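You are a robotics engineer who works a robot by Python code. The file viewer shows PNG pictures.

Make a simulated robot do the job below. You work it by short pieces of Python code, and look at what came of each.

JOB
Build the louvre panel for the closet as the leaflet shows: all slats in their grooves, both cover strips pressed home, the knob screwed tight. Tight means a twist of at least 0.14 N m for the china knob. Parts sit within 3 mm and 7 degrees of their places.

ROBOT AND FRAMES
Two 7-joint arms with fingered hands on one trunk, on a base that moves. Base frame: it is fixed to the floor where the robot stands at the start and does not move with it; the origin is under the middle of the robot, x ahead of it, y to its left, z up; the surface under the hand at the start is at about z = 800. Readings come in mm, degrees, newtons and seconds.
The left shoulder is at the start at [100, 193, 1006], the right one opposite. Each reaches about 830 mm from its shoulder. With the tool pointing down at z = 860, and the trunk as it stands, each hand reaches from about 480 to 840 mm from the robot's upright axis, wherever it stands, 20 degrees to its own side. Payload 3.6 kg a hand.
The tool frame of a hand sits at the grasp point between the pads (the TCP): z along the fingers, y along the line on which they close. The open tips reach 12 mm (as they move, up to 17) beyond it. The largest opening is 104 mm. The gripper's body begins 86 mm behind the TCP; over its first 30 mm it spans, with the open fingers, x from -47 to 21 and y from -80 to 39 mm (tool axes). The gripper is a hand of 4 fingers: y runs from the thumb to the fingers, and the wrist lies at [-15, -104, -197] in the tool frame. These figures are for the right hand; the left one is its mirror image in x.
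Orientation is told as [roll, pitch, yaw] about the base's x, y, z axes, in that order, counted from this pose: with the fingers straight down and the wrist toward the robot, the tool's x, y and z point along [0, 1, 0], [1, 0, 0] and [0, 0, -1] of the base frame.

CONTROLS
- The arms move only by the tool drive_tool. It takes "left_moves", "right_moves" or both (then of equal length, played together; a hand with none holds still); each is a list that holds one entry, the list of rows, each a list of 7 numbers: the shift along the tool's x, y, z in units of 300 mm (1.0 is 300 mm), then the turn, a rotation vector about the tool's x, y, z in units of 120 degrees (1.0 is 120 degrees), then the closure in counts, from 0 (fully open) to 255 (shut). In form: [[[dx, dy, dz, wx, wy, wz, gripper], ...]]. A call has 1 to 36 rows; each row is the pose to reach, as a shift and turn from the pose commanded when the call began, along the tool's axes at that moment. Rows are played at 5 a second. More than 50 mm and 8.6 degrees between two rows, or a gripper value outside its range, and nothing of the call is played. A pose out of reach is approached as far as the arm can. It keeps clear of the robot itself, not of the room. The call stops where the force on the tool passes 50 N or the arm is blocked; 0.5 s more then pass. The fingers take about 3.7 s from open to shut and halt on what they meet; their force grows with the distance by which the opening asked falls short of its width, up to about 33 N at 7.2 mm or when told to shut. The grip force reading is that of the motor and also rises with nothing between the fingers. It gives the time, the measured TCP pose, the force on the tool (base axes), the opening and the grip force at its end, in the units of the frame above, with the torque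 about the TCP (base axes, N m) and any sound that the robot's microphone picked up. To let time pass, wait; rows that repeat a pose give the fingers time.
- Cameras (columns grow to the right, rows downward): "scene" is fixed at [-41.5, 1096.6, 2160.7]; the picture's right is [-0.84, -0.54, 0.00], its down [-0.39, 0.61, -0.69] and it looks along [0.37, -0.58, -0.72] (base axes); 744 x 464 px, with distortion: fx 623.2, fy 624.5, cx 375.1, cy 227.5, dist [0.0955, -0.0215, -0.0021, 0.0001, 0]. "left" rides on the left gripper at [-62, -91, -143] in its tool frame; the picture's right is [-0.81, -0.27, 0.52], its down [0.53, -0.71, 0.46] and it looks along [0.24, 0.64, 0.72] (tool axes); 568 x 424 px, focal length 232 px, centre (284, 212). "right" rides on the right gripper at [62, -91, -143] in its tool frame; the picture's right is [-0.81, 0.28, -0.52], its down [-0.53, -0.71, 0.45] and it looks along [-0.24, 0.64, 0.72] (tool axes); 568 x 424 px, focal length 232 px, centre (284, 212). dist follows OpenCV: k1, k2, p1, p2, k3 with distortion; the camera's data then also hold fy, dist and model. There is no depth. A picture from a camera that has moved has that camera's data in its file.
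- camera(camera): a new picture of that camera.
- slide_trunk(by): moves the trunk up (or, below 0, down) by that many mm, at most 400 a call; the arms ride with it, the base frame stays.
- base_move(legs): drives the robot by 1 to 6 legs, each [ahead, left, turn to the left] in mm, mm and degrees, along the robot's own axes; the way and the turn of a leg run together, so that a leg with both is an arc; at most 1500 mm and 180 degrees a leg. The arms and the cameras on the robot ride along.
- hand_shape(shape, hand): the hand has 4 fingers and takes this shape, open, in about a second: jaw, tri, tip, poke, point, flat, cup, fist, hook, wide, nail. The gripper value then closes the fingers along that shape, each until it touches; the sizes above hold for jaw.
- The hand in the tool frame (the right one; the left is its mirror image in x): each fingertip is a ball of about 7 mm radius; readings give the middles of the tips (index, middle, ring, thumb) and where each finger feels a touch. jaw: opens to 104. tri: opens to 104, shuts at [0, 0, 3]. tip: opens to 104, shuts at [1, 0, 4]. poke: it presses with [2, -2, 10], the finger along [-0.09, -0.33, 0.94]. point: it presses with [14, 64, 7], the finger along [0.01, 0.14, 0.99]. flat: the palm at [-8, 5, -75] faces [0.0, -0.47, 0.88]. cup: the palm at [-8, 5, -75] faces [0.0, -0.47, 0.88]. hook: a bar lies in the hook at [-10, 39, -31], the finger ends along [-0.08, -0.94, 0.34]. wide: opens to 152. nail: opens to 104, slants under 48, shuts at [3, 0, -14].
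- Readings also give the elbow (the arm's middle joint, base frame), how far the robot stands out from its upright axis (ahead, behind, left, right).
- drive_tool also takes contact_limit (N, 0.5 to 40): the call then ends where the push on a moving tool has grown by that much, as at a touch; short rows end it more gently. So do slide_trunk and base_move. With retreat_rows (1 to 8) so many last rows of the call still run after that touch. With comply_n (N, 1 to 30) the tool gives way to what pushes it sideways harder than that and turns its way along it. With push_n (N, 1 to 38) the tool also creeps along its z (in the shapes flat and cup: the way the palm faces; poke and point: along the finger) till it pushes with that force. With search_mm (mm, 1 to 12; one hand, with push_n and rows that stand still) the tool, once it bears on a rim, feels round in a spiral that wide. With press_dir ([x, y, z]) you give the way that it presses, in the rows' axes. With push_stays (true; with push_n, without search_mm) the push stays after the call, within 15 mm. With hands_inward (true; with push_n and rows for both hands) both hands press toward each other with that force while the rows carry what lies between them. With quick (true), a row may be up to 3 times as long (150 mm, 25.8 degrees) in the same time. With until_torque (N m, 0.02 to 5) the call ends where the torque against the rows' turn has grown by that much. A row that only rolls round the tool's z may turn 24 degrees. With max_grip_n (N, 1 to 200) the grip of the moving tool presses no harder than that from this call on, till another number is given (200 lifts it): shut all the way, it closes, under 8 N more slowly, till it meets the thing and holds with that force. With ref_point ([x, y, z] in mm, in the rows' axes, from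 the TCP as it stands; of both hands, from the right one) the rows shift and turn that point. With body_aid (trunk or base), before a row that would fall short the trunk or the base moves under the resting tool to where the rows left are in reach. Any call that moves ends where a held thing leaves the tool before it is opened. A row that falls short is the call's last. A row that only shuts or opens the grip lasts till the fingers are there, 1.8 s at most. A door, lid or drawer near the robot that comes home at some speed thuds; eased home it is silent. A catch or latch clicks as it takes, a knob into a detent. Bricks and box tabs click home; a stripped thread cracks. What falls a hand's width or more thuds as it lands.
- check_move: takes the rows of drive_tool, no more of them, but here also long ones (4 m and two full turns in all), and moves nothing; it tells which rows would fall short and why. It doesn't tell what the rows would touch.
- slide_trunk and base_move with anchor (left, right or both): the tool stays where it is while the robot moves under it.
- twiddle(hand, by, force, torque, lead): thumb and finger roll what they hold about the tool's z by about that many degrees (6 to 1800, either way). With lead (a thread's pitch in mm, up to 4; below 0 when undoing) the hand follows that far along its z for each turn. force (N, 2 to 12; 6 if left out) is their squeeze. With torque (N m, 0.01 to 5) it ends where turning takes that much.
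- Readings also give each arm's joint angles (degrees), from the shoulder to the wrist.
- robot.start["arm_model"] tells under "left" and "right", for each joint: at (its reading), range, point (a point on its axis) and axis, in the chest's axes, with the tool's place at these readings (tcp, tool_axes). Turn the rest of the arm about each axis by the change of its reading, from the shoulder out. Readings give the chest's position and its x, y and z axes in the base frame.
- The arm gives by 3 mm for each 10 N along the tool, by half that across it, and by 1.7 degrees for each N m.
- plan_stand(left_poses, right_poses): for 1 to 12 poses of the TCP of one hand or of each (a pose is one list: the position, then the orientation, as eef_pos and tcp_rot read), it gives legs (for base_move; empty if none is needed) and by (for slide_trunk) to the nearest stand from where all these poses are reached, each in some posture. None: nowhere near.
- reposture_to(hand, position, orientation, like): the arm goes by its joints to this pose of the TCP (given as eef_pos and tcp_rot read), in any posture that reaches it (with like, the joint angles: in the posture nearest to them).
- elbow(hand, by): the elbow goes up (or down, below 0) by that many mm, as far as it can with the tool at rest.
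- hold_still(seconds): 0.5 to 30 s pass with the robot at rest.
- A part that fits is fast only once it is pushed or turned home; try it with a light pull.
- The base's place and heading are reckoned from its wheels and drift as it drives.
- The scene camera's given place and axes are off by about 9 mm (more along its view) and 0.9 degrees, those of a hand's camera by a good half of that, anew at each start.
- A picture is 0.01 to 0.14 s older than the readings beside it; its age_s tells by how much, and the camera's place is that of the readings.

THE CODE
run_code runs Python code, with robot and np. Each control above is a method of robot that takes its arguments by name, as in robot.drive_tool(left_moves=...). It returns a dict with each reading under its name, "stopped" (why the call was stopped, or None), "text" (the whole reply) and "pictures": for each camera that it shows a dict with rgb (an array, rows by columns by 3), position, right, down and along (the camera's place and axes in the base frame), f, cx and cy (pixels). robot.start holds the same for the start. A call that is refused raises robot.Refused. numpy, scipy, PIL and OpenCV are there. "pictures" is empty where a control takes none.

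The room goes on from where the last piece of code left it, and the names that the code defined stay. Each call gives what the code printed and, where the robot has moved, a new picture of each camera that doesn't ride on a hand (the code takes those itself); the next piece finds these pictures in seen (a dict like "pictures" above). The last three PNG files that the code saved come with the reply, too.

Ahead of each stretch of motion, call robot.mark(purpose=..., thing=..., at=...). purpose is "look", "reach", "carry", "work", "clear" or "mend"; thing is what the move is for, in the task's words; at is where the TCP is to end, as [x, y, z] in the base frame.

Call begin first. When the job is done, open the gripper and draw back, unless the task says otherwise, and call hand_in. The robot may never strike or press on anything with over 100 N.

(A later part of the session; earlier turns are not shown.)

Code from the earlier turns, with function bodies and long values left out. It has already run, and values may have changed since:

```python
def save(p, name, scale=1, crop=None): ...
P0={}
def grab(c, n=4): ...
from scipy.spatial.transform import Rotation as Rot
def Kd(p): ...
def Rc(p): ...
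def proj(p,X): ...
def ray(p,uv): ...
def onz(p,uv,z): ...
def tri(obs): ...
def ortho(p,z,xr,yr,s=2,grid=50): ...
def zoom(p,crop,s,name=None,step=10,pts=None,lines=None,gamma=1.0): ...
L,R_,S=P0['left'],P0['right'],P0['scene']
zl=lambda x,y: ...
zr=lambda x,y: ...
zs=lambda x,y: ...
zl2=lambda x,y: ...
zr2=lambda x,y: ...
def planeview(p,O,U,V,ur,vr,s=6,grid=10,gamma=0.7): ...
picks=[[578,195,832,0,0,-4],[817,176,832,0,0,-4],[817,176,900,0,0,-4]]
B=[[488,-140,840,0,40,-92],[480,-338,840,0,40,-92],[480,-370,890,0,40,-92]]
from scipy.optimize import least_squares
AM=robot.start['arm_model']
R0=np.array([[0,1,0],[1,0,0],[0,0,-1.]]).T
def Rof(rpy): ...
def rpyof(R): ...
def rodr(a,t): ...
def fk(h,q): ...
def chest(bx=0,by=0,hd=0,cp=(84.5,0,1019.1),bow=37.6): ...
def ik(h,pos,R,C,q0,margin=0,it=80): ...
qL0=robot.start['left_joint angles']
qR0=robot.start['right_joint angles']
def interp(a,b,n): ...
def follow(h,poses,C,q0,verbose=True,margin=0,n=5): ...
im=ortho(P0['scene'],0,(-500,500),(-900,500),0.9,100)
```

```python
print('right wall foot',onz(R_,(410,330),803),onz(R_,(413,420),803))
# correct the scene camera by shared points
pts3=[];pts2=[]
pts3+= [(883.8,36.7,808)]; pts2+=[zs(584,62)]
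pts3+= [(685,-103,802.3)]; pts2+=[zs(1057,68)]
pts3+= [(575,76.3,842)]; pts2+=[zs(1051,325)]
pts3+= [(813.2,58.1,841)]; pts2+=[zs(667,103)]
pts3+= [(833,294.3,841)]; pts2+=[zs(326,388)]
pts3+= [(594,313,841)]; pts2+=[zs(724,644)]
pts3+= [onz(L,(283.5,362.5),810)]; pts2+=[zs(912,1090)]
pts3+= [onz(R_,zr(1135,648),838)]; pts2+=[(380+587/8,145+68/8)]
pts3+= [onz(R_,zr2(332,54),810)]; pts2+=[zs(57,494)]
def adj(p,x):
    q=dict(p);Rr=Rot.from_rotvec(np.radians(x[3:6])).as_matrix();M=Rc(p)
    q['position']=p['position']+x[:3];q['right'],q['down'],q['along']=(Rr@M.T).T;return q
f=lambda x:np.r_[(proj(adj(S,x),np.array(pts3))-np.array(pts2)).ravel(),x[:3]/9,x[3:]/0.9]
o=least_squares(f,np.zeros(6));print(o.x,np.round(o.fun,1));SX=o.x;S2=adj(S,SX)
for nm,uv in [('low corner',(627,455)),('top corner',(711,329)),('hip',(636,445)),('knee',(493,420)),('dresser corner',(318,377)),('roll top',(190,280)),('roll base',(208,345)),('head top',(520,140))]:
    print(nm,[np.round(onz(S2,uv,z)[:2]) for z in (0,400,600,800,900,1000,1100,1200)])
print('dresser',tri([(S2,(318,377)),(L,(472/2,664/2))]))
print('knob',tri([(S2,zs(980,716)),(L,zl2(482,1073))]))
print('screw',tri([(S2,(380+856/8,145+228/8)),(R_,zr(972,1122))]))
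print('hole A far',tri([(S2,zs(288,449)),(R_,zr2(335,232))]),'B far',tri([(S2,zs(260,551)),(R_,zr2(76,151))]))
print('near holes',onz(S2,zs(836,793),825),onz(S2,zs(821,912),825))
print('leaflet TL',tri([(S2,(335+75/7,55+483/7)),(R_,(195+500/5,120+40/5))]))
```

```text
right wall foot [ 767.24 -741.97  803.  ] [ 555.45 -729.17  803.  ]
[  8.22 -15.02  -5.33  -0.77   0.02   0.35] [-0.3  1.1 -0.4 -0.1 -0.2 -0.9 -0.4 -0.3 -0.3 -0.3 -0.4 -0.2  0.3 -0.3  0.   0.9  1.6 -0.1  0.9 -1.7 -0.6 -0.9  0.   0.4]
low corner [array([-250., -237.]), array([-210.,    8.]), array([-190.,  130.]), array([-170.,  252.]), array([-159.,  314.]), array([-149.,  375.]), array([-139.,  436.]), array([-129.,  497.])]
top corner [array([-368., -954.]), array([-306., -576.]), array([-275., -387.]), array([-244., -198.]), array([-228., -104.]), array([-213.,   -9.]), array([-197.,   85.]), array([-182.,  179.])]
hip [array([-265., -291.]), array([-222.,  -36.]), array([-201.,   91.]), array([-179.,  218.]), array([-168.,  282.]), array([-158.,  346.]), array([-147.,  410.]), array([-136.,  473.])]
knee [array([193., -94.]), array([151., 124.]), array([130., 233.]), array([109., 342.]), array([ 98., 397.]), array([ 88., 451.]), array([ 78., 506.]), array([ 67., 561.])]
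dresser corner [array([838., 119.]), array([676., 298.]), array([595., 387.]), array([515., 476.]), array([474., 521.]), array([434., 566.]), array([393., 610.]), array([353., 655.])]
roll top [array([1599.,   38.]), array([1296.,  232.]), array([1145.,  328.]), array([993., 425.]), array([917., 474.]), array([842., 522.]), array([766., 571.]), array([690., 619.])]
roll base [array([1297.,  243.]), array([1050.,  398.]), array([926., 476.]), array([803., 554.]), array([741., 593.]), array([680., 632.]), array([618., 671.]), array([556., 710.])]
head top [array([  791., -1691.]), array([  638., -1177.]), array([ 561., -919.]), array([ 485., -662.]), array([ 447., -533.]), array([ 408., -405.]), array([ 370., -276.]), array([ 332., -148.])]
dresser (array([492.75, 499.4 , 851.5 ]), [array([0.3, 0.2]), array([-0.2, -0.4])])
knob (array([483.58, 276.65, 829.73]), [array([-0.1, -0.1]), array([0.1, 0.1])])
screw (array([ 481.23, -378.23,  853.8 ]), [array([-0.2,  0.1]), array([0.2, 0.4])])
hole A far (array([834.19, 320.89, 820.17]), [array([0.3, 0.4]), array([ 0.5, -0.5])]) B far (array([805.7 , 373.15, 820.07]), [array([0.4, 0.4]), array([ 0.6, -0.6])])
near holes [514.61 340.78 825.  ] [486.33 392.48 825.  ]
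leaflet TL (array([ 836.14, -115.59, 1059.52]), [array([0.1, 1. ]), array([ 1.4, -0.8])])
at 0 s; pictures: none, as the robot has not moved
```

```python
spA=[[675,330,818,0,0,86],[646,383,818,0,0,86]]
spB=[[675,330,818,0,0,-94],[646,383,818,0,0,-94]]
far=[[612,-222,850,0,0,-2]]; near=[[355,-213,850,0,0,-2],[355,-213,890,0,0,-2]]; near2=[[355,-213,850,0,0,178],[355,-213,890,0,0,178]]
kn=[[484,277,825,0,0,30],[481,-378,870,0,0,-60]]
for n,ps in [('spA',spA),('spB',spB),('far',far),('near',near),('near2',near2),('spA far near',spA+far+near),('spB far near2',spB+far+near2),('all A',picks[:2]+B[:2]+spA+far+near+kn),('all A2',picks[:2]+B[:2]+spA+far+near2+kn),('all B',picks[:2]+B[:2]+spB+far+near2+kn)]:
    r=robot.plan_stand(left_poses=ps); print(n,r['text'].replace('\n',' '))
for st in [(0,0,-35),(0,0,-45),(0,-50,-35),(20,-30,-35),(20,0,-30)]:
    print(st);follow('left',picks+B+near2[:1]+B[:1]+far+near[:1]+far+spA+kn+picks[:1]+spB,chest(*st),qL0)
```

```text
1 elb [ 503.   86. 1051.]
[675 330 818   0   0  86] [ 141.   92. -102.   86.   55. -107.  110.] 0.0 0.0 elb [ 389.  345. 1006.]
[646 383 818   0   0  86] [ 142.  101. -100.   90.   52. -106.  104.] 0.2 0.2 elb [350. 371. 995.]
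[484 277 825   0   0  30] [143. 137. -91. 144.  56. -91.  68.] 2.9 2.9 elb [164. 407. 952.]
[ 481 -378  870    0    0  -60] [ 151.   20. -111.   92.   82.  -52.   54.] 0.1 34.7 elb [ 470.    4. 1117.]
[578 195 832   0   0  -4] [ 170.  122. -111.  130.   60.  -87.   37.] 0.0 0.2 elb [274. 385. 905.]
[675 330 818   0   0 -94] [ 140.   73. -133.   11.  154. -107. -118.] 1.2 1.2 elb [ 454.  273. 1011.]
[646 383 818   0   0 -94] [ 145.   78. -136.   11.  149. -109. -123.] 6.7 6.7 elb [ 436.  298. 1012.]
(0, 0, -45)
[578 195 832   0   0  -4] [141. 135. -89. 130.  68. -74.  36.] 0.0 elb [241. 373. 961.]
[817 176 832   0   0  -4] [142.  93. -98.  70.  75. -60.  21.] 0.1 0.1 elb [ 437.  279. 1005.]
[817 176 900   0   0  -4] [148.  91. -91.  67.  72. -72.  17.] 0.0 0.0 elb [ 445.  269. 1015.]
[ 488 -140  840    0   40  -92] [140.  56. -96. 110.  98. -95.   7.] 0.2 0.2 elb [ 516.  102. 1046.]
[ 480 -338  840    0   40  -92] [136.  19. -96.  66.  99. -94.  -1.] 0.1 0.1 elb [ 472.  -97. 1050.]
[ 480 -370  890    0   40  -92] [140.   9. -94.  49. 100. -99.  -7.] 0.0 0.0 elb [ 439. -135. 1072.]
[ 355 -213  850    0    0  178] [120.  46. -73. 110. 125. -90. -70.] 0.0 0.2 elb [519.  45. 986.]
[ 488 -140  840    0   40  -92] [135.  57. -89. 110.  96. -98.   7.] 0.0 0.1 elb [ 518.  101. 1031.]
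[ 612 -222  850    0    0   -2] [135.  54. -92. 107.  58. -96.  93.] 0.0 0.2 elb [ 519.   85. 1032.]
[ 355 -213  850    0    0   -2] [ 142.   30.  -94.  139.   83. -115.  148.] 0.0 0.1 elb [ 494.  -40. 1078.]
[ 612 -222  850    0    0   -2] [ 141.   53. -100.  107.   61.  -92.   95.] 0.1 0.1 elb [ 517.   86. 1051.]
[675 330 818   0   0  86] [ 146.  107. -100.   87.   48. -109.  103.] 0.0 0.0 elb [382. 324. 981.]
[646 383 818   0   0  86] [ 145.  115.  -96.   89.   45. -107.   96.] 0.2 0.2 elb [345. 344. 971.]
[484 277 825   0   0  30] [ 170.  147.  -89.  140.   49. -115.   46.] 17.0 17.0 elb [216. 331. 842.]
[ 481 -378  870    0    0  -60] [ 155.   34. -116.  102.   79.  -54.   60.] 0.1 43.0 elb [ 491.   -0. 1123.]
[578 195 832   0   0  -4] [169. 136. -98. 130.  61. -93.  27.] 0.0 0.2 elb [268. 340. 869.]
[675 330 818   0   0 -94] [ 157.   87. -125.   11.  128. -109. -120.] 7.0 7.0 elb [ 458.  254. 1012.]
[646 383 818   0   0 -94] [ 170.   91.  -95.    8.   81. -114. -125.] 20.4 20.4 elb [420. 295. 995.]
(0, -50, -35)
[578 195 832   0   0  -4] [134. 124. -88. 125.  71. -66.  35.] 0.0 elb [227. 361. 992.]
[817 176 832   0   0  -4] [133.  81. -92.  63.  80. -57.  16.] 0.2 0.2 elb [ 430.  255. 1013.]
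[817 176 900   0   0  -4] [141.  79. -88.  60.  77. -68.  12.] 0.0 0.0 elb [ 437.  246. 1029.]
[ 488 -140  840    0   40  -92] [137.  50. -92. 110.  97. -96.   3.] 0.0 0.0 elb [ 500.  102. 1042.]
[ 480 -338  840    0   40  -92] [135.  12. -92.  67.  97. -95.  -2.] 0.1 0.1 elb [ 467.  -97. 1045.]
[ 480 -370  890    0   40  -92] [ 139.    3.  -91.   52.   99. -100.   -8.] 0.0 0.0 elb [ 437. -136. 1069.]
[ 355 -213  850    0    0  178] [117.  39. -70. 111. 123. -95. -70.] 0.0 0.1 elb [504.  44. 971.]
[ 488 -140  840    0   40  -92] [132.  49. -86. 110.  95. -99.   4.] 0.0 0.0 elb [ 501.  100. 1026.]
[ 612 -222  850    0    0   -2] [132.  47. -88. 106.  57. -95.  90.] 0.0 0.2 elb [ 504.   85. 1025.]
[ 355 -213  850    0    0   -2] [ 141.   25.  -91.  141.   81. -115.  146.] 0.0 0.1 elb [ 488.  -30. 1074.]
[ 612 -222  850    0    0   -2] [139.  46. -97. 106.  61. -90.  93.] 0.1 0.1 elb [ 501.   86. 1049.]
[675 330 818   0   0  86] [ 142.   95. -101.   81.   52. -103.  102.] 0.0 0.0 elb [ 375.  305. 1002.]
[646 383 818   0   0  86] [ 142.  103.  -99.   83.   49. -101.   96.] 0.2 0.2 elb [339. 327. 992.]
[484 277 825   0   0  30] [142. 143. -89. 138.  58. -85.  57.] 0.1 0.1 elb [130. 352. 950.]
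[ 481 -378  870    0    0  -60] [ 156.   28. -114.  103.   80.  -50.   58.] 0.1 34.4 elb [ 476.    0. 1131.]
[578 195 832   0   0  -4] [ 170.  127. -105.  125.   63.  -87.   26.] 0.0 0.1 elb [250. 336. 891.]
[675 330 818   0   0 -94] [ 155.   78. -147.   19.  155. -101. -122.] 29.3 29.3 elb [ 449.  231. 1006.]
[646 383 818   0   0 -94] [ 161.   82. -147.   14.  148. -105. -128.] 34.8 34.8 elb [ 432.  253. 1008.]
(20, -30, -35)
[578 195 832   0   0  -4] [133. 125. -88. 131.  69. -68.  40.] 0.0 elb [240. 382. 993.]
[817 176 832   0   0  -4] [132.  84. -91.  73.  76. -59.  23.] 0.1 0.1 elb [ 439.  287. 1011.]
[817 176 900   0   0  -4] [140.  82. -86.  70.  74. -70.  19.] 0.0 0.0 elb [ 446.  279. 1024.]
[ 488 -140  840    0   40  -92] [136.  46. -90. 111.  97. -96.   8.] 0.2 0.2 elb [ 523.  101. 1040.]
[ 480 -338  840    0   40  -92] [134.   8. -91.  65.  96. -96.   0.] 0.1 0.1 elb [ 476.  -97. 1042.]
[ 480 -370  890    0   40  -92] [ 139.   -2.  -89.   48.   98. -100.   -7.] 0.0 0.0 elb [ 441. -136. 1067.]
[ 355 -213  850    0    0  178] [116.  34. -68. 110. 121. -94. -66.] 0.0 0.2 elb [521.  38. 963.]
[ 488 -140  840    0   40  -92] [131.  46. -85. 111.  96. -99.   8.] 0.0 0.0 elb [ 524.   99. 1025.]
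[ 612 -222  850    0    0   -2] [132.  43. -88. 107.  57. -97.  94.] 0.0 0.2 elb [ 525.   85. 1027.]
[ 355 -213  850    0    0   -2] [ 141.   18.  -91.  138.   83. -115.  149.] 0.0 0.1 elb [ 496.  -43. 1079.]
[ 612 -222  850    0    0   -2] [140.  43. -98. 107.  62. -92.  97.] 0.1 0.1 elb [ 522.   86. 1055.]
[675 330 818   0   0  86] [ 144.   97. -102.   90.   53. -107.  107.] 0.0 0.0 elb [384. 333. 998.]
[646 383 818   0   0  86] [ 144.  106. -100.   91.   49. -105.  100.] 0.2 0.2 elb [345. 353. 986.]
[484 277 825   0   0  30] [143. 145. -89. 144.  58. -88.  60.] 0.2 0.2 elb [140. 369. 944.]
[ 481 -378  870    0    0  -60] [ 155.   23. -114.  102.   80.  -51.   61.] 0.1 46.0 elb [ 489.   -3. 1135.]
[578 195 832   0   0  -4] [ 169.  128. -105.  131.   62.  -89.   30.] 0.0 0.1 elb [264. 356. 888.]
[675 330 818   0   0 -94] [ 142.   76. -133.   11.  150. -109. -121.] 1.8 1.8 elb [ 463.  258. 1011.]
[646 383 818   0   0 -94] [ 150.   82. -136.   11.  143. -110. -126.] 9.8 9.8 elb [ 444.  282. 1013.]
(20, 0, -30)
[578 195 832   0   0  -4] [125. 113. -83. 134.  65. -68.  52.] 0.1 elb [ 271.  422. 1015.]
[817 176 832   0   0  -4] [125.  74. -82.  73.  71. -62.  29.] 0.1 0.1 elb [ 449.  312. 1006.]
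[817 176 900   0   0  -4] [133.  72. -79.  70.  71. -71.  24.] 0.0 0.0 elb [ 454.  303. 1023.]
[ 488 -140  840    0   40  -92] [131.  32. -85. 101.  94. -99.   7.] 0.2 0.2 elb [ 516.  100. 1026.]
[ 480 -338  840    0   40  -92] [132. -10. -87.  41.  91. -98. -10.] 0.0 0.1 elb [ 423. -106. 1033.]
[ 480 -370  890    0   40  -92] [ 139.  -23.  -90.   16.   96. -100.  -22.] 9.6 9.6 elb [ 363. -147. 1061.]
[ 355 -213  850    0    0  178] [117.  21. -69.  99. 119. -97. -69.] 0.0 0.2 elb [504.  41. 961.]
[ 488 -140  840    0   40  -92] [132.  32. -87. 101.  95. -98.   7.] 0.0 0.1 elb [ 515.  101. 1032.]
[ 612 -222  850    0    0   -2] [134.  30. -91.  96.  59. -94.  93.] 0.0 0.1 elb [ 514.   86. 1038.]
[ 355 -213  850    0    0   -2] [ 140.    9.  -90.  128.   79. -114.  142.] 0.1 0.2 elb [ 479.  -18. 1071.]
[ 612 -222  850    0    0   -2] [138.  29. -97.  96.  62. -91.  95.] 0.1 0.1 elb [ 511.   86. 1056.]
[675 330 818   0   0  86] [ 141.   87. -103.   91.   57. -108.  114.] 0.0 0.0 elb [ 397.  363. 1011.]
[646 383 818   0   0  86] [ 142.   96. -101.   94.   54. -107.  108.] 0.2 0.2 elb [ 356.  390. 1000.]
[484 277 825   0   0  30] [150. 130. -95. 144.  59. -97.  67.] 15.3 15.3 elb [189. 422. 938.]
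[ 481 -378  870    0    0  -60] [ 150.   12. -109.   90.   83.  -52.   55.] 0.1 43.4 elb [ 473.    3. 1119.]
[578 195 832   0   0  -4] [ 170.  116. -115.  134.   61.  -86.   43.] 0.0 0.0 elb [284. 407. 922.]
[675 330 818   0   0 -94] [ 158.   79. -134.   38.  141.  -97. -107.] 0.1 0.1 elb [ 424.  337. 1030.]
[646 383 818   0   0 -94] [ 159.   82. -135.   31.  137. -103. -114.] 0.1 0.1 elb [ 414.  348. 1024.]
at 0 s; pictures: scene
```

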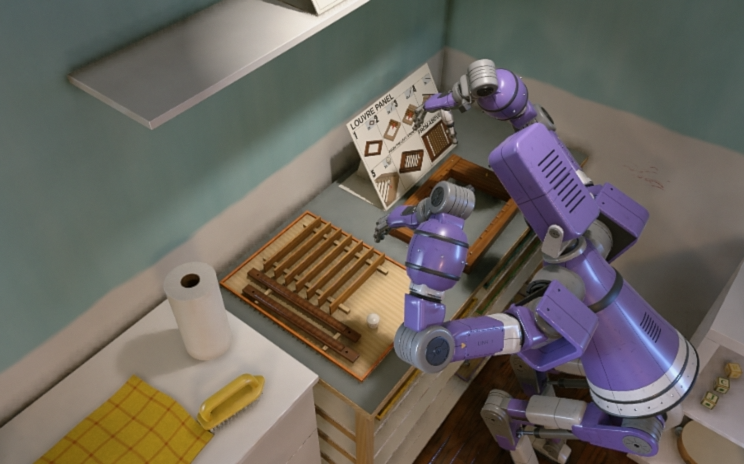

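```python
for n,ps in [('spA',spA),('spB',spB),('far',far),('near',near),('near2',near2),('spA far near',spA+far+near),('spB far near2',spB+far+near2),('all A',picks[:2]+B[:2]+spA+far+near+kn),('all A2',picks[:2]+B[:2]+spA+far+near2+kn),('all B',picks[:2]+B[:2]+spB+far+near2+kn)]:
    r=robot.plan_stand(left_poses=ps); print(n,r['text'].replace('\n',' '))
def inrobot(ps,st):
    out=[]
    for p in ps:
        q=rodr([0,0,1],-np.radians(st[2]))@(np.array(p[:3],float)-[st[0],st[1],0])
        out.append([float(v) for v in list(q)+[p[3],p[4],(p[5]-st[2]+180)%360-180]])
    return out
for st in [(10,-20,-32),(0,-50,-30)]:
  print(st)
  for n,ps in [('picks',picks),('B',B),('spA',spA),('spB',spB),('far',far),('near',near),('near2',near2),('kn1',[[484,277,825,0,0,-30]]),('kn2',kn[1:])]:
    r=robot.plan_stand(left_poses=inrobot(ps,st)); print('  ',n,r['text'].replace('\n',' '))
```

```text
spA legs: [[0.0, 0.0, -30.0]] by: 0.0
spB legs: [[75.0, 300.0, 0.0], [0.0, 0.0, -15.0]] by: 0.0
far legs: [[0.0, -75.0, 0.0], [0.0, 0.0, -15.0]] by: 0.0
near legs: [] by: 100.0
near2 legs: [[0.0, -75.0, 0.0], [0.0, 0.0, -15.0]] by: 0.0
spA far near legs: [[0.0, 0.0, -30.0]] by: 0.0
spB far near2 legs: [[75.0, 300.0, 0.0], [0.0, 0.0, -90.0]] by: 0.0
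all A legs: [[0.0, -75.0, 0.0], [0.0, 0.0, -30.0]] by: 0.0
all A2 legs: [[0.0, 0.0, -60.0]] by: 0.0
all B legs: None by: None
(10, -20, -32)
   picks legs: [[0.0, 75.0, 0.0]] by: 0.0
   B legs: [[0.0, 0.0, -30.0]] by: 0.0
   spA legs: [] by: 0.0
   spB legs: [[0.0, 150.0, 0.0]] by: 0.0
   far legs: [] by: 0.0
   near legs: [] by: 0.0
   near2 legs: [] by: 0.0
   kn1 legs: [] by: 0.0
   kn2 legs: [] by: 0.0
(0, -50, -30)
   picks legs: [[0.0, 150.0, 0.0]] by: 100.0
   B legs: [[0.0, 0.0, -30.0]] by: 0.0
   spA legs: [[0.0, 75.0, 0.0]] by: 0.0
   spB legs: [[0.0, 225.0, 0.0]] by: 0.0
   far legs: [] by: 0.0
   near legs: [] by: 0.0
   near2 legs: [] by: 0.0
   kn1 legs: [] by: 0.0
   kn2 legs: [] by: 0.0
at 0 s; pictures: scene
```

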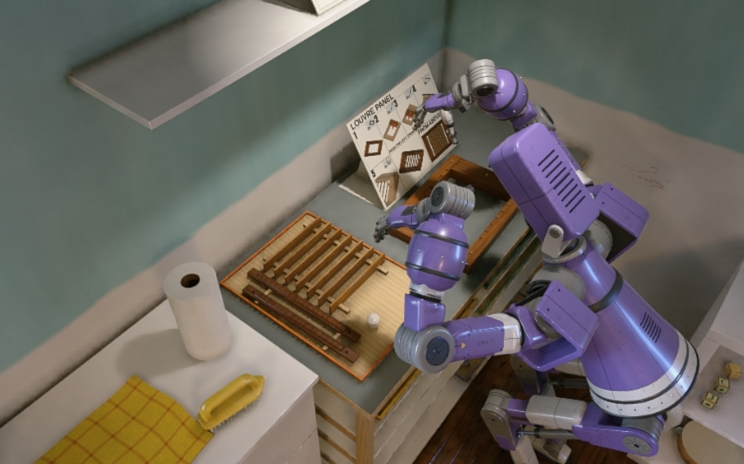

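```python
ST=robot.start
def pose(h,r=None):
    r=r or ST
    return np.array(r[h+'_eef_pos'],float),Rof(r[h+'_tcp_rot'])
def mkrows(p0,Rr0,plist,g):
    rows=[]
    gs=g if hasattr(g,'__len__') else [g]*len(plist)
    for (p,R),gg in zip(plist,gs):
        d=Rr0.T@(np.array(p)-p0)/300; w=Rot.from_matrix(Rr0.T@R).as_rotvec(degrees=True)/120
        rows.append([float(v) for v in list(d)+list(w)+[gg]])
    return rows
def chk(h,ps,g=0):
    p0,Rr0=pose(h)
    rows=mkrows(p0,Rr0,[(p[:3],Rof(p[3:])) for p in ps],g)
    try: return robot.check_move(**{h+'_moves':[rows]})['text']
    except Exception as e: return 'ERR '+str(e)
for st in [(10,-20,-32),(0,-50,-32),(0,-30,-38),(0,0,-45)]:
    print(st)
    print(' 1',chk('left',inrobot([[578,195,900,0,0,-4],[578,195,835,0,0,-4],[578,195,900,0,0,-4],[480,-365,880,0,40,-92],[480,-338,840,0,40,-92],[480,-365,880,0,40,-92],[817,176,890,0,0,-4],[817,176,835,0,0,-4],[817,176,890,0,0,-4],[488,-170,880,0,40,-92],[488,-135,835,0,40,-92]],st)))
    print(' 2',chk('left',inrobot([[675,330,880,0,0,86],[675,330,818,0,0,86],[646,383,818,0,0,86],[646,383,900,0,0,86],[560,0,900,0,0,20],[612,-222,850,0,0,-2],[355,-213,880,0,0,-2],[355,-213,845,0,0,-2]],st)))
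    print(' 3',chk('left',inrobot([[484,277,880,0,0,-30],[484,277,825,0,0,-30],[484,277,900,0,0,-30],[481,-378,890,0,0,-60],[481,-378,860,0,0,-60]],st)))
```

```text
(10, -20, -32)
 1 every row is in reach
left fingertips at the last pose, as now bent (base frame): [[482.0, 115.0, 796.0], [497.0, 124.0, 794.0], [513.0, 129.0, 797.0], [443.0, 196.0, 872.0]]
 2 left hand would fall short: row 1, 2, 7, 8 (row 1: joint 1, 6 at its end (1 is at the shoulder); short by 340.0 mm and 85.0 degrees; another posture of the arm reaches the last pose; with body_aid the robot looks for a place from which the rows are in reach)
left fingertips at the last pose, as now bent (base frame): [[448.0, 42.0, 842.0], [440.0, 58.0, 841.0], [432.0, 73.0, 845.0], [343.0, -11.0, 843.0]]
 3 left hand would fall short: row 4 (row 4: joint 4 at its end (1 is at the shoulder); short by 457.0 mm and 21.0 degrees; another posture of the arm reaches the last pose; with body_aid the robot looks for a place from which the rows are in reach)
left fingertips at the last pose, as now bent (base frame): [[637.0, -87.0, 857.0], [646.0, -72.0, 856.0], [655.0, -58.0, 860.0], [537.0, -27.0, 858.0]]
(0, -50, -32)
 1 every row is in reach
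left fingertips at the last pose, as now bent (base frame): [[474.0, 146.0, 796.0], [489.0, 155.0, 794.0], [506.0, 160.0, 797.0], [435.0, 226.0, 872.0]]
 2 left hand would fall short: row 1 (row 1: joint 1, 6 at its end (1 is at the shoulder); short by 360.0 mm and 85.0 degrees; another posture of the arm reaches the last pose; with body_aid the robot looks for a place from which the rows are in reach)
left fingertips at the last pose, as now bent (base frame): [[440.0, 73.0, 842.0], [433.0, 88.0, 841.0], [425.0, 104.0, 845.0], [336.0, 20.0, 843.0]]
 3 every row is in reach
left fingertips at the last pose, as now bent (base frame): [[630.0, -56.0, 857.0], [639.0, -42.0, 856.0], [647.0, -27.0, 860.0], [529.0, 4.0, 858.0]]
(0, -30, -38)
 1 every row is in reach
left fingertips at the last pose, as now bent (base frame): [[469.0, 179.0, 796.0], [483.0, 189.0, 794.0], [498.0, 196.0, 797.0], [421.0, 255.0, 872.0]]
 2 left hand would fall short: row 1, 2, 5 (row 1: joint 1, 6 at its end (1 is at the shoulder); short by 423.0 mm and 99.0 degrees; another posture of the arm reaches the last pose; with body_aid the robot looks for a place from which the rows are in reach)
left fingertips at the last pose, as now bent (base frame): [[442.0, 103.0, 842.0], [433.0, 117.0, 841.0], [424.0, 132.0, 845.0], [344.0, 39.0, 843.0]]
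 3 left hand would fall short: row 4 (row 4: joint 4 at its end (1 is at the shoulder); short by 422.0 mm and 19.0 degrees; another posture of the arm reaches the last pose; with body_aid the robot looks for a place from which the rows are in reach)
left fingertips at the last pose, as now bent (base frame): [[644.0, -6.0, 857.0], [652.0, 9.0, 856.0], [659.0, 25.0, 860.0], [538.0, 43.0, 858.0]]
(0, 0, -45)
 1 every row is in reach
left fingertips at the last pose, as now bent (base frame): [[465.0, 214.0, 796.0], [477.0, 225.0, 794.0], [492.0, 235.0, 797.0], [408.0, 283.0, 872.0]]
 2 left hand would fall short: row 1, 2, 3, 4, 5, 7, 8 (row 1: joint 1, 6 at its end (1 is at the shoulder); short by 466.0 mm and 109.0 degrees; another posture of the arm reaches the last pose; with body_aid the robot looks for a place from which the rows are in reach)
left fingertips at the last pose, as now bent (base frame): [[448.0, 135.0, 842.0], [437.0, 148.0, 841.0], [426.0, 161.0, 845.0], [358.0, 60.0, 843.0]]
 3 left hand would fall short: row 2, 3, 4 (row 2: joint 1, 2 at its end (1 is at the shoulder); short by 44.0 mm and 0.0 degrees; another posture of the arm reaches the last pose; with body_aid the robot looks for a place from which the rows are in reach)
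left fingertips at the last pose, as now bent (base frame): [[661.0, 51.0, 857.0], [667.0, 68.0, 856.0], [672.0, 84.0, 860.0], [550.0, 88.0, 858.0]]
at 0 s; pictures: scene
```

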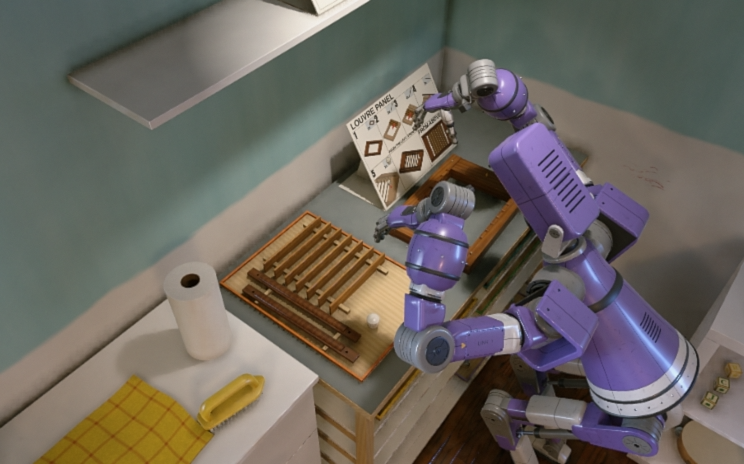

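```python
def show(r,hs=('left',)):
    print('t',r['time'],'stopped',r['stopped'])
    for h in hs:
        print(h,r[h+'_eef_pos'],r[h+'_tcp_rot'],'F',r[h+'_contact_force'],'T',r[h+'_wrist_torque'],'w',r[h+'_width'],'gf',r[h+'_finger_force'])
        print('   q',r[h+'_joint angles'],'elb',r[h+'_elbow'],'tips',np.array(r[h+'_fingertips']).tolist())
    for k in r:
        if k not in robot.start: print('  ',k,':',r[k])
robot.mark(purpose='reach',thing='first slat',at=[485,-76,1113])
ST=robot.base_move(legs=[[14,-49,-32]])
print(ST['text'])
P1={c:grab(c,5) for c in ['scene','left','right']}
save(P1['left'],'a.png',2);save(P1['right'],'b.png',2)
```

```text
time: 2.2
left_eef_pos: [483.9, -71.8, 1113.2]
left_tcp_rot: [0.0, 0.0, -31.5]
left_contact_force: [0.7, 1.0, 0.4]
left_wrist_torque: [0.0, -0.01, -0.03]
left_width: 103.9
left_finger_force: 0.0
left_shape: jaw
left_fingertips: [[-5.5, 58.1, 3.3], [11.2, 58.7, 3.1], [28.1, 59.8, -0.5], [0.4, -59.4, 2.2]]
left_joint angles: [155.0, 58.2, -56.6, 113.3, 95.5, -115.2, 54.8]
left_elbow: [448.6, 195.8, 1104.7]
right_eef_pos: [403.3, -462.9, 1126.6]
right_tcp_rot: [0.0, 0.0, -31.3]
right_contact_force: [0.5, -0.1, 0.0]
right_wrist_torque: [0.01, -0.01, -0.01]
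right_width: 103.4
right_finger_force: 0.1
right_shape: jaw
right_fingertips: [[5.7, 58.1, 2.8], [-11.5, 58.6, 3.5], [-27.5, 58.9, -0.4], [0.3, -58.9, 2.2]]
right_joint angles: [147.3, 31.0, -55.3, 86.1, -108.0, 113.5, -133.3]
right_elbow: [130.6, -519.1, 1117.2]
trunk travel left (down, up): [-234.0, 302.0]
robot x, y, heading: [-0.1, -46.2, -31.6]
stands out: [636.0, 294.0, 520.0, 412.0]
chest position: [70.7, -94.1, 1018.2]
chest axes: [[0.6766, -0.4124, -0.6101], [0.5206, 0.8538, 0.0002], [0.5208, -0.3177, 0.7924]]
at 2 s; pictures: scene, a.png, b.png
```

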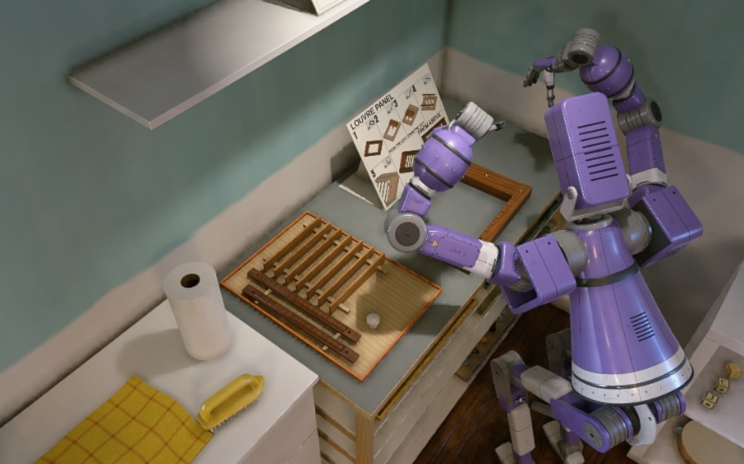

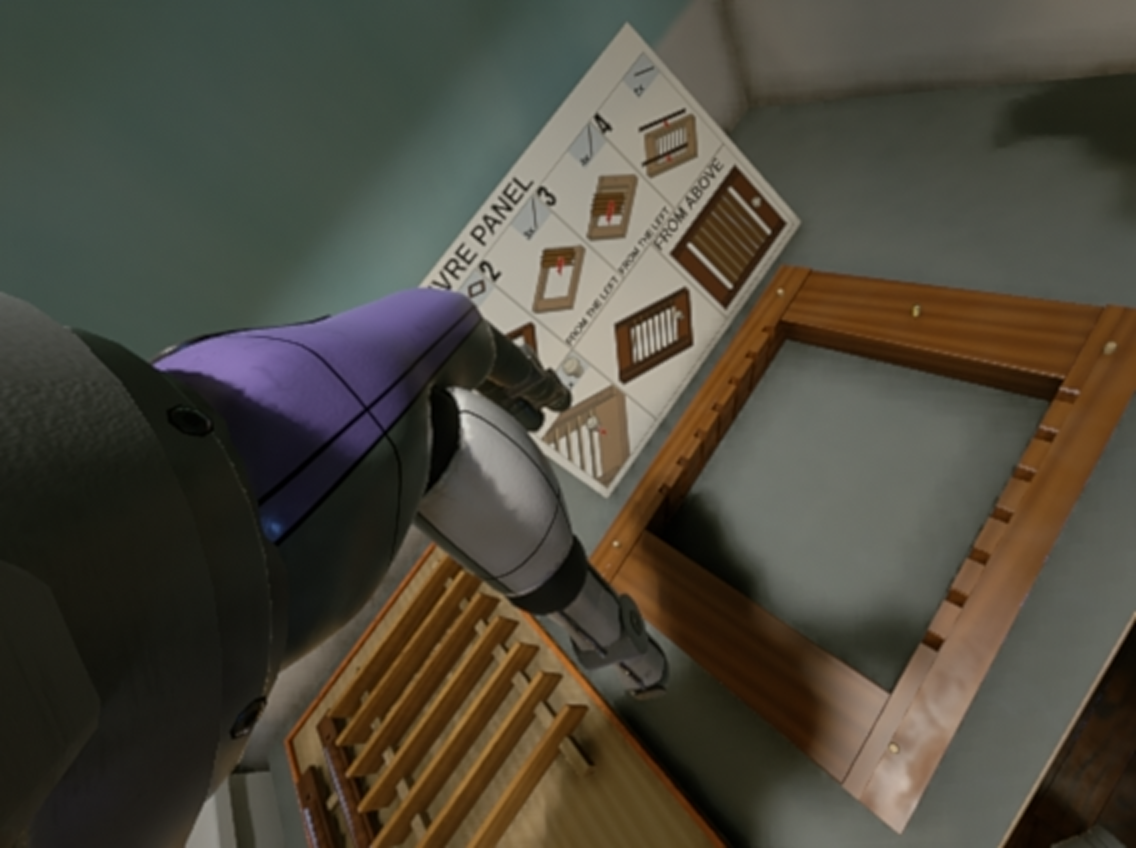

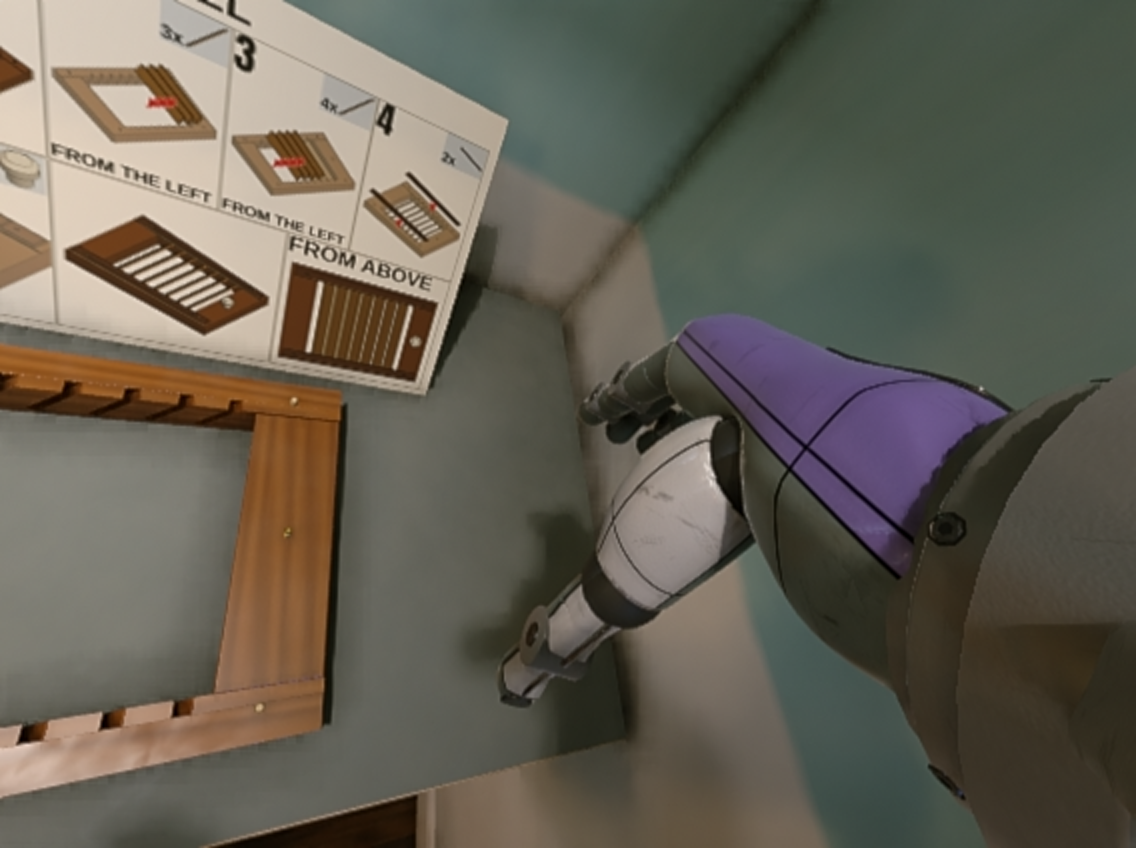

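```python
zoom(P1['right'],(10,0,260,200),6,'a.png',step=50)
zoom(P1['left'],(280,120,480,310),7,'b.png',gamma=0.6)
zoom(P1['left'],(400,140,568,424),5,'c.png',gamma=0.6);
```

```text
at 2 s; pictures: a.png, b.png, c.png
```

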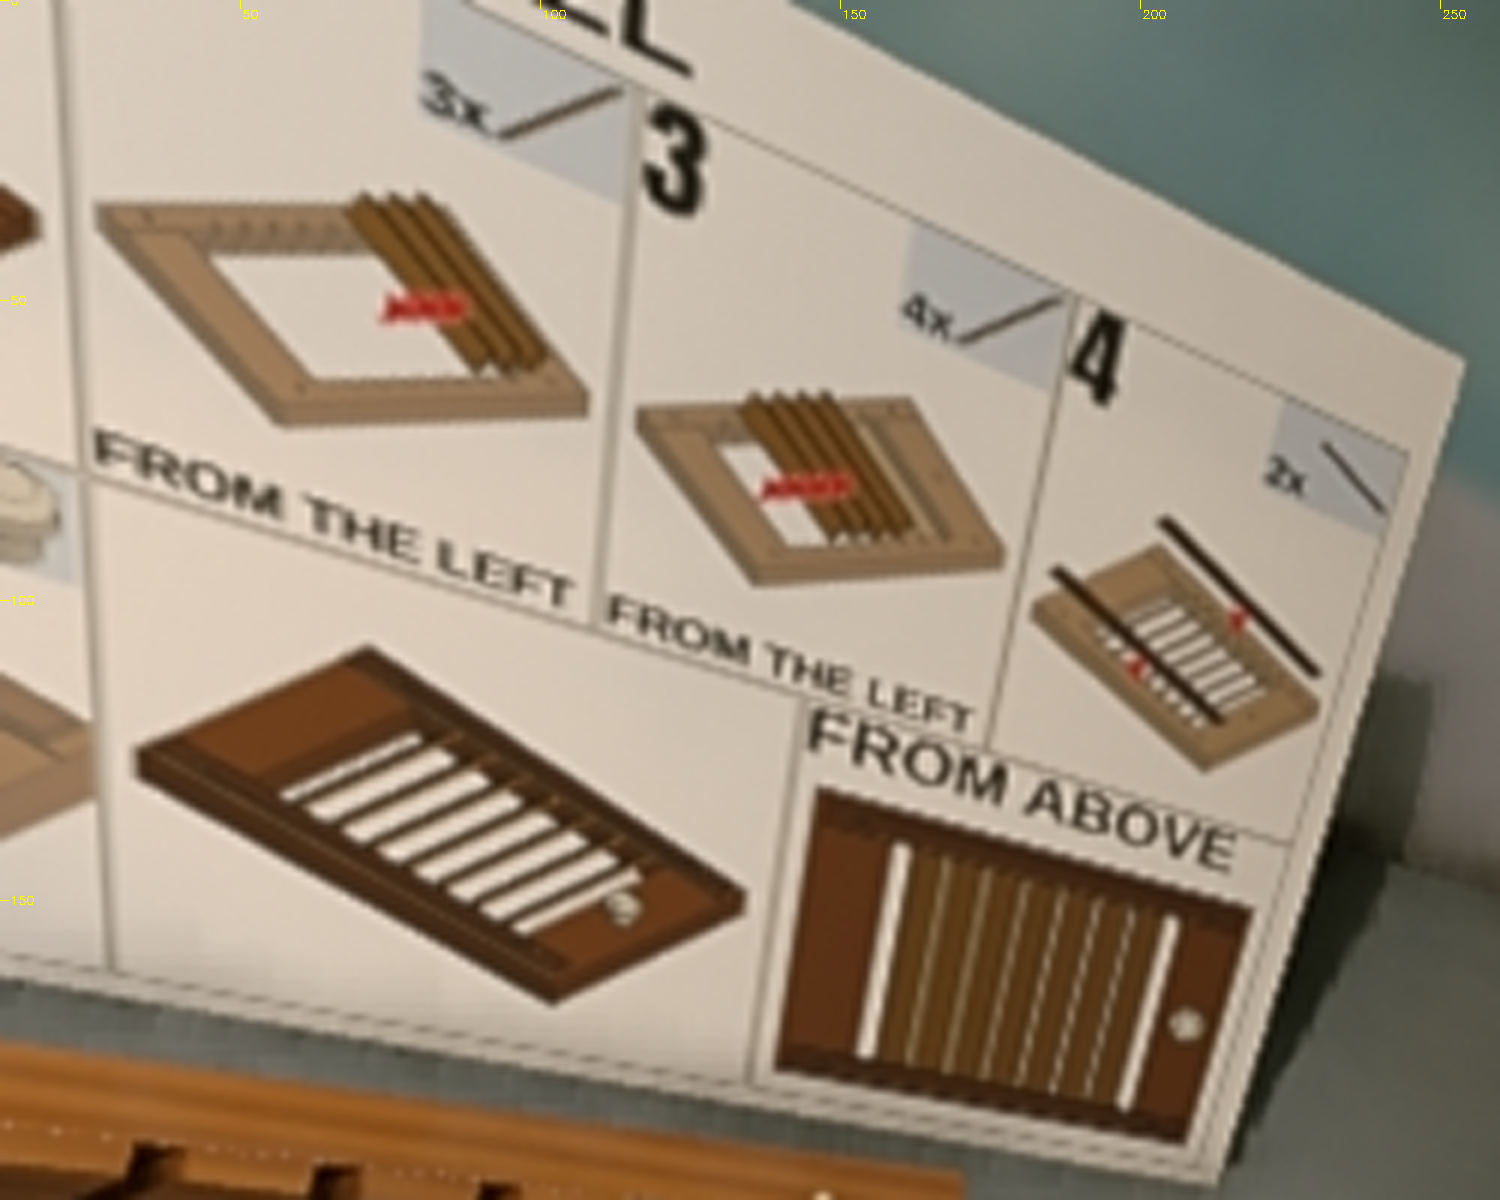

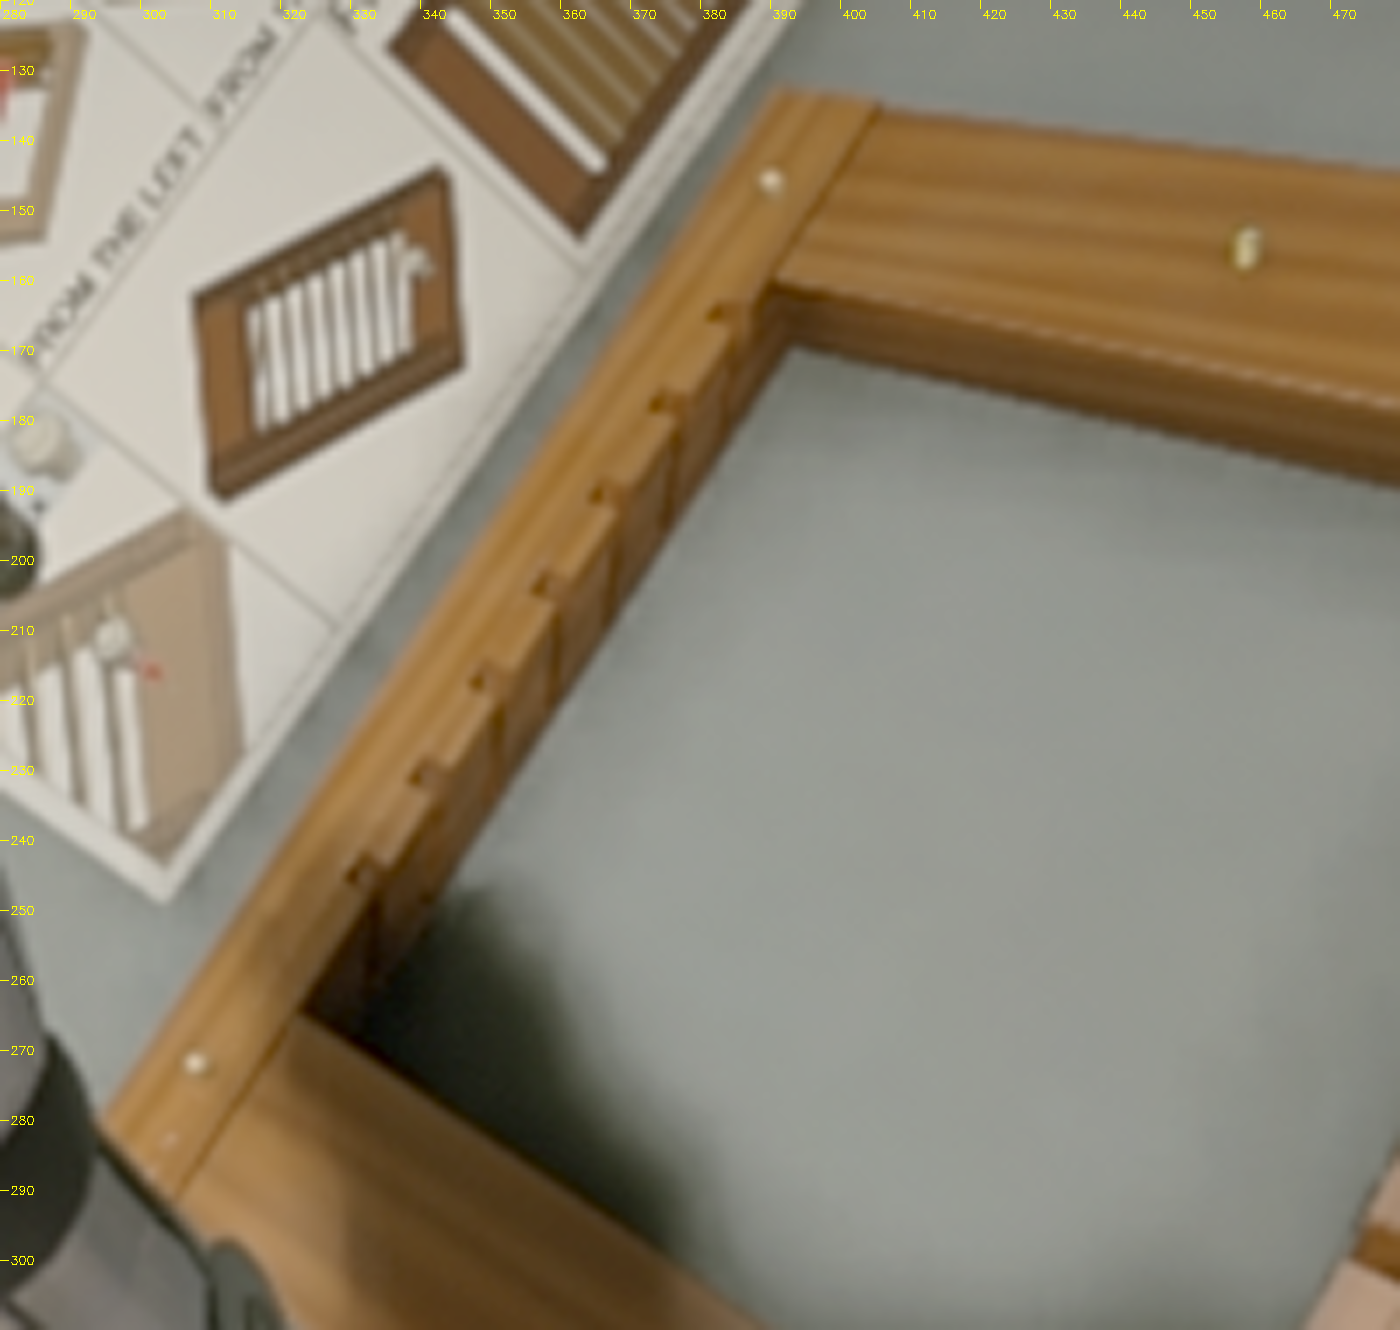

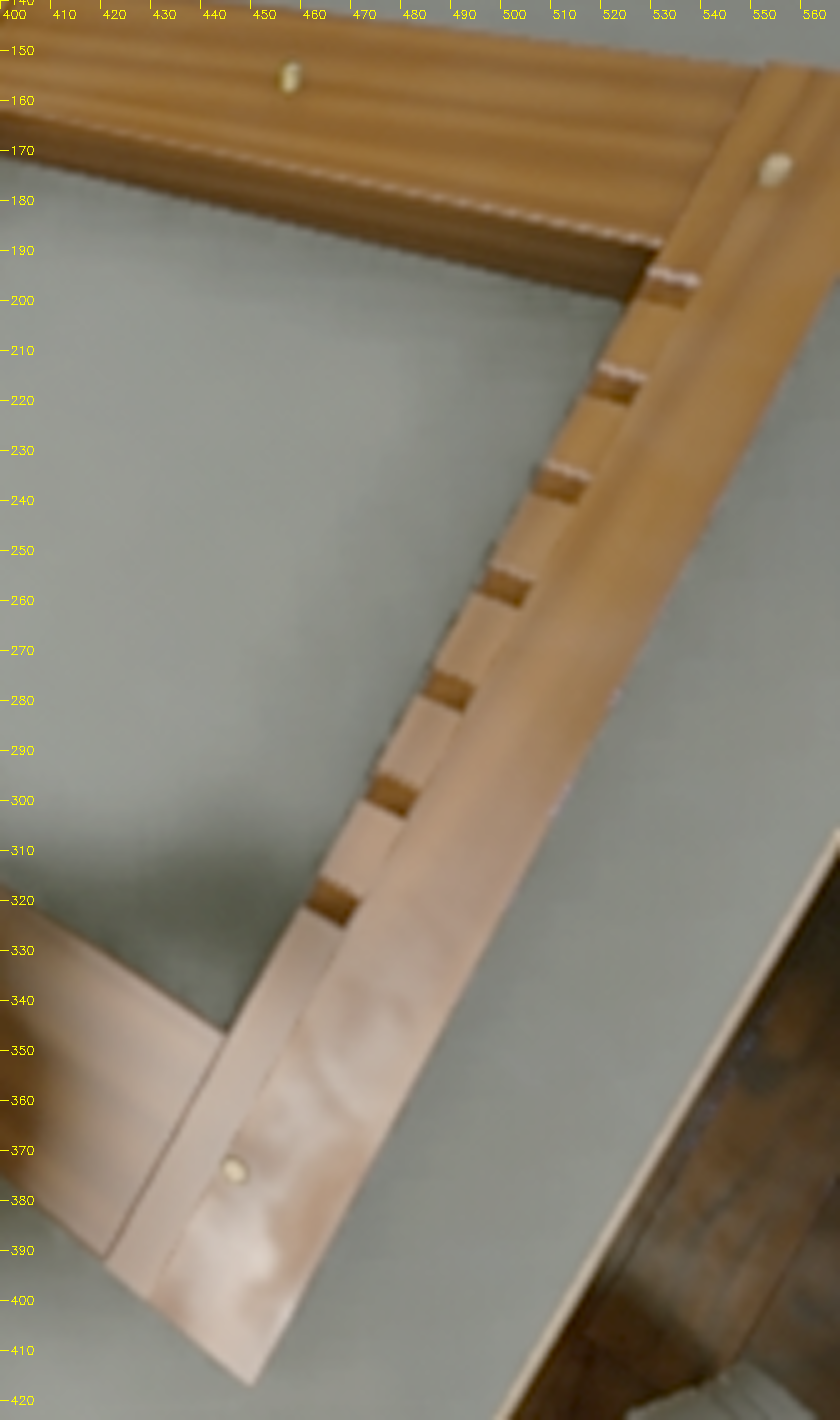

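```python
zoom(P1['right'],(0,160,190,410),6,'a.png',gamma=0.7);
zoom(P1['left'],(130,260,380,424),6,'b.png',gamma=0.6);
```

```text
at 2 s; pictures: a.png, b.png
```

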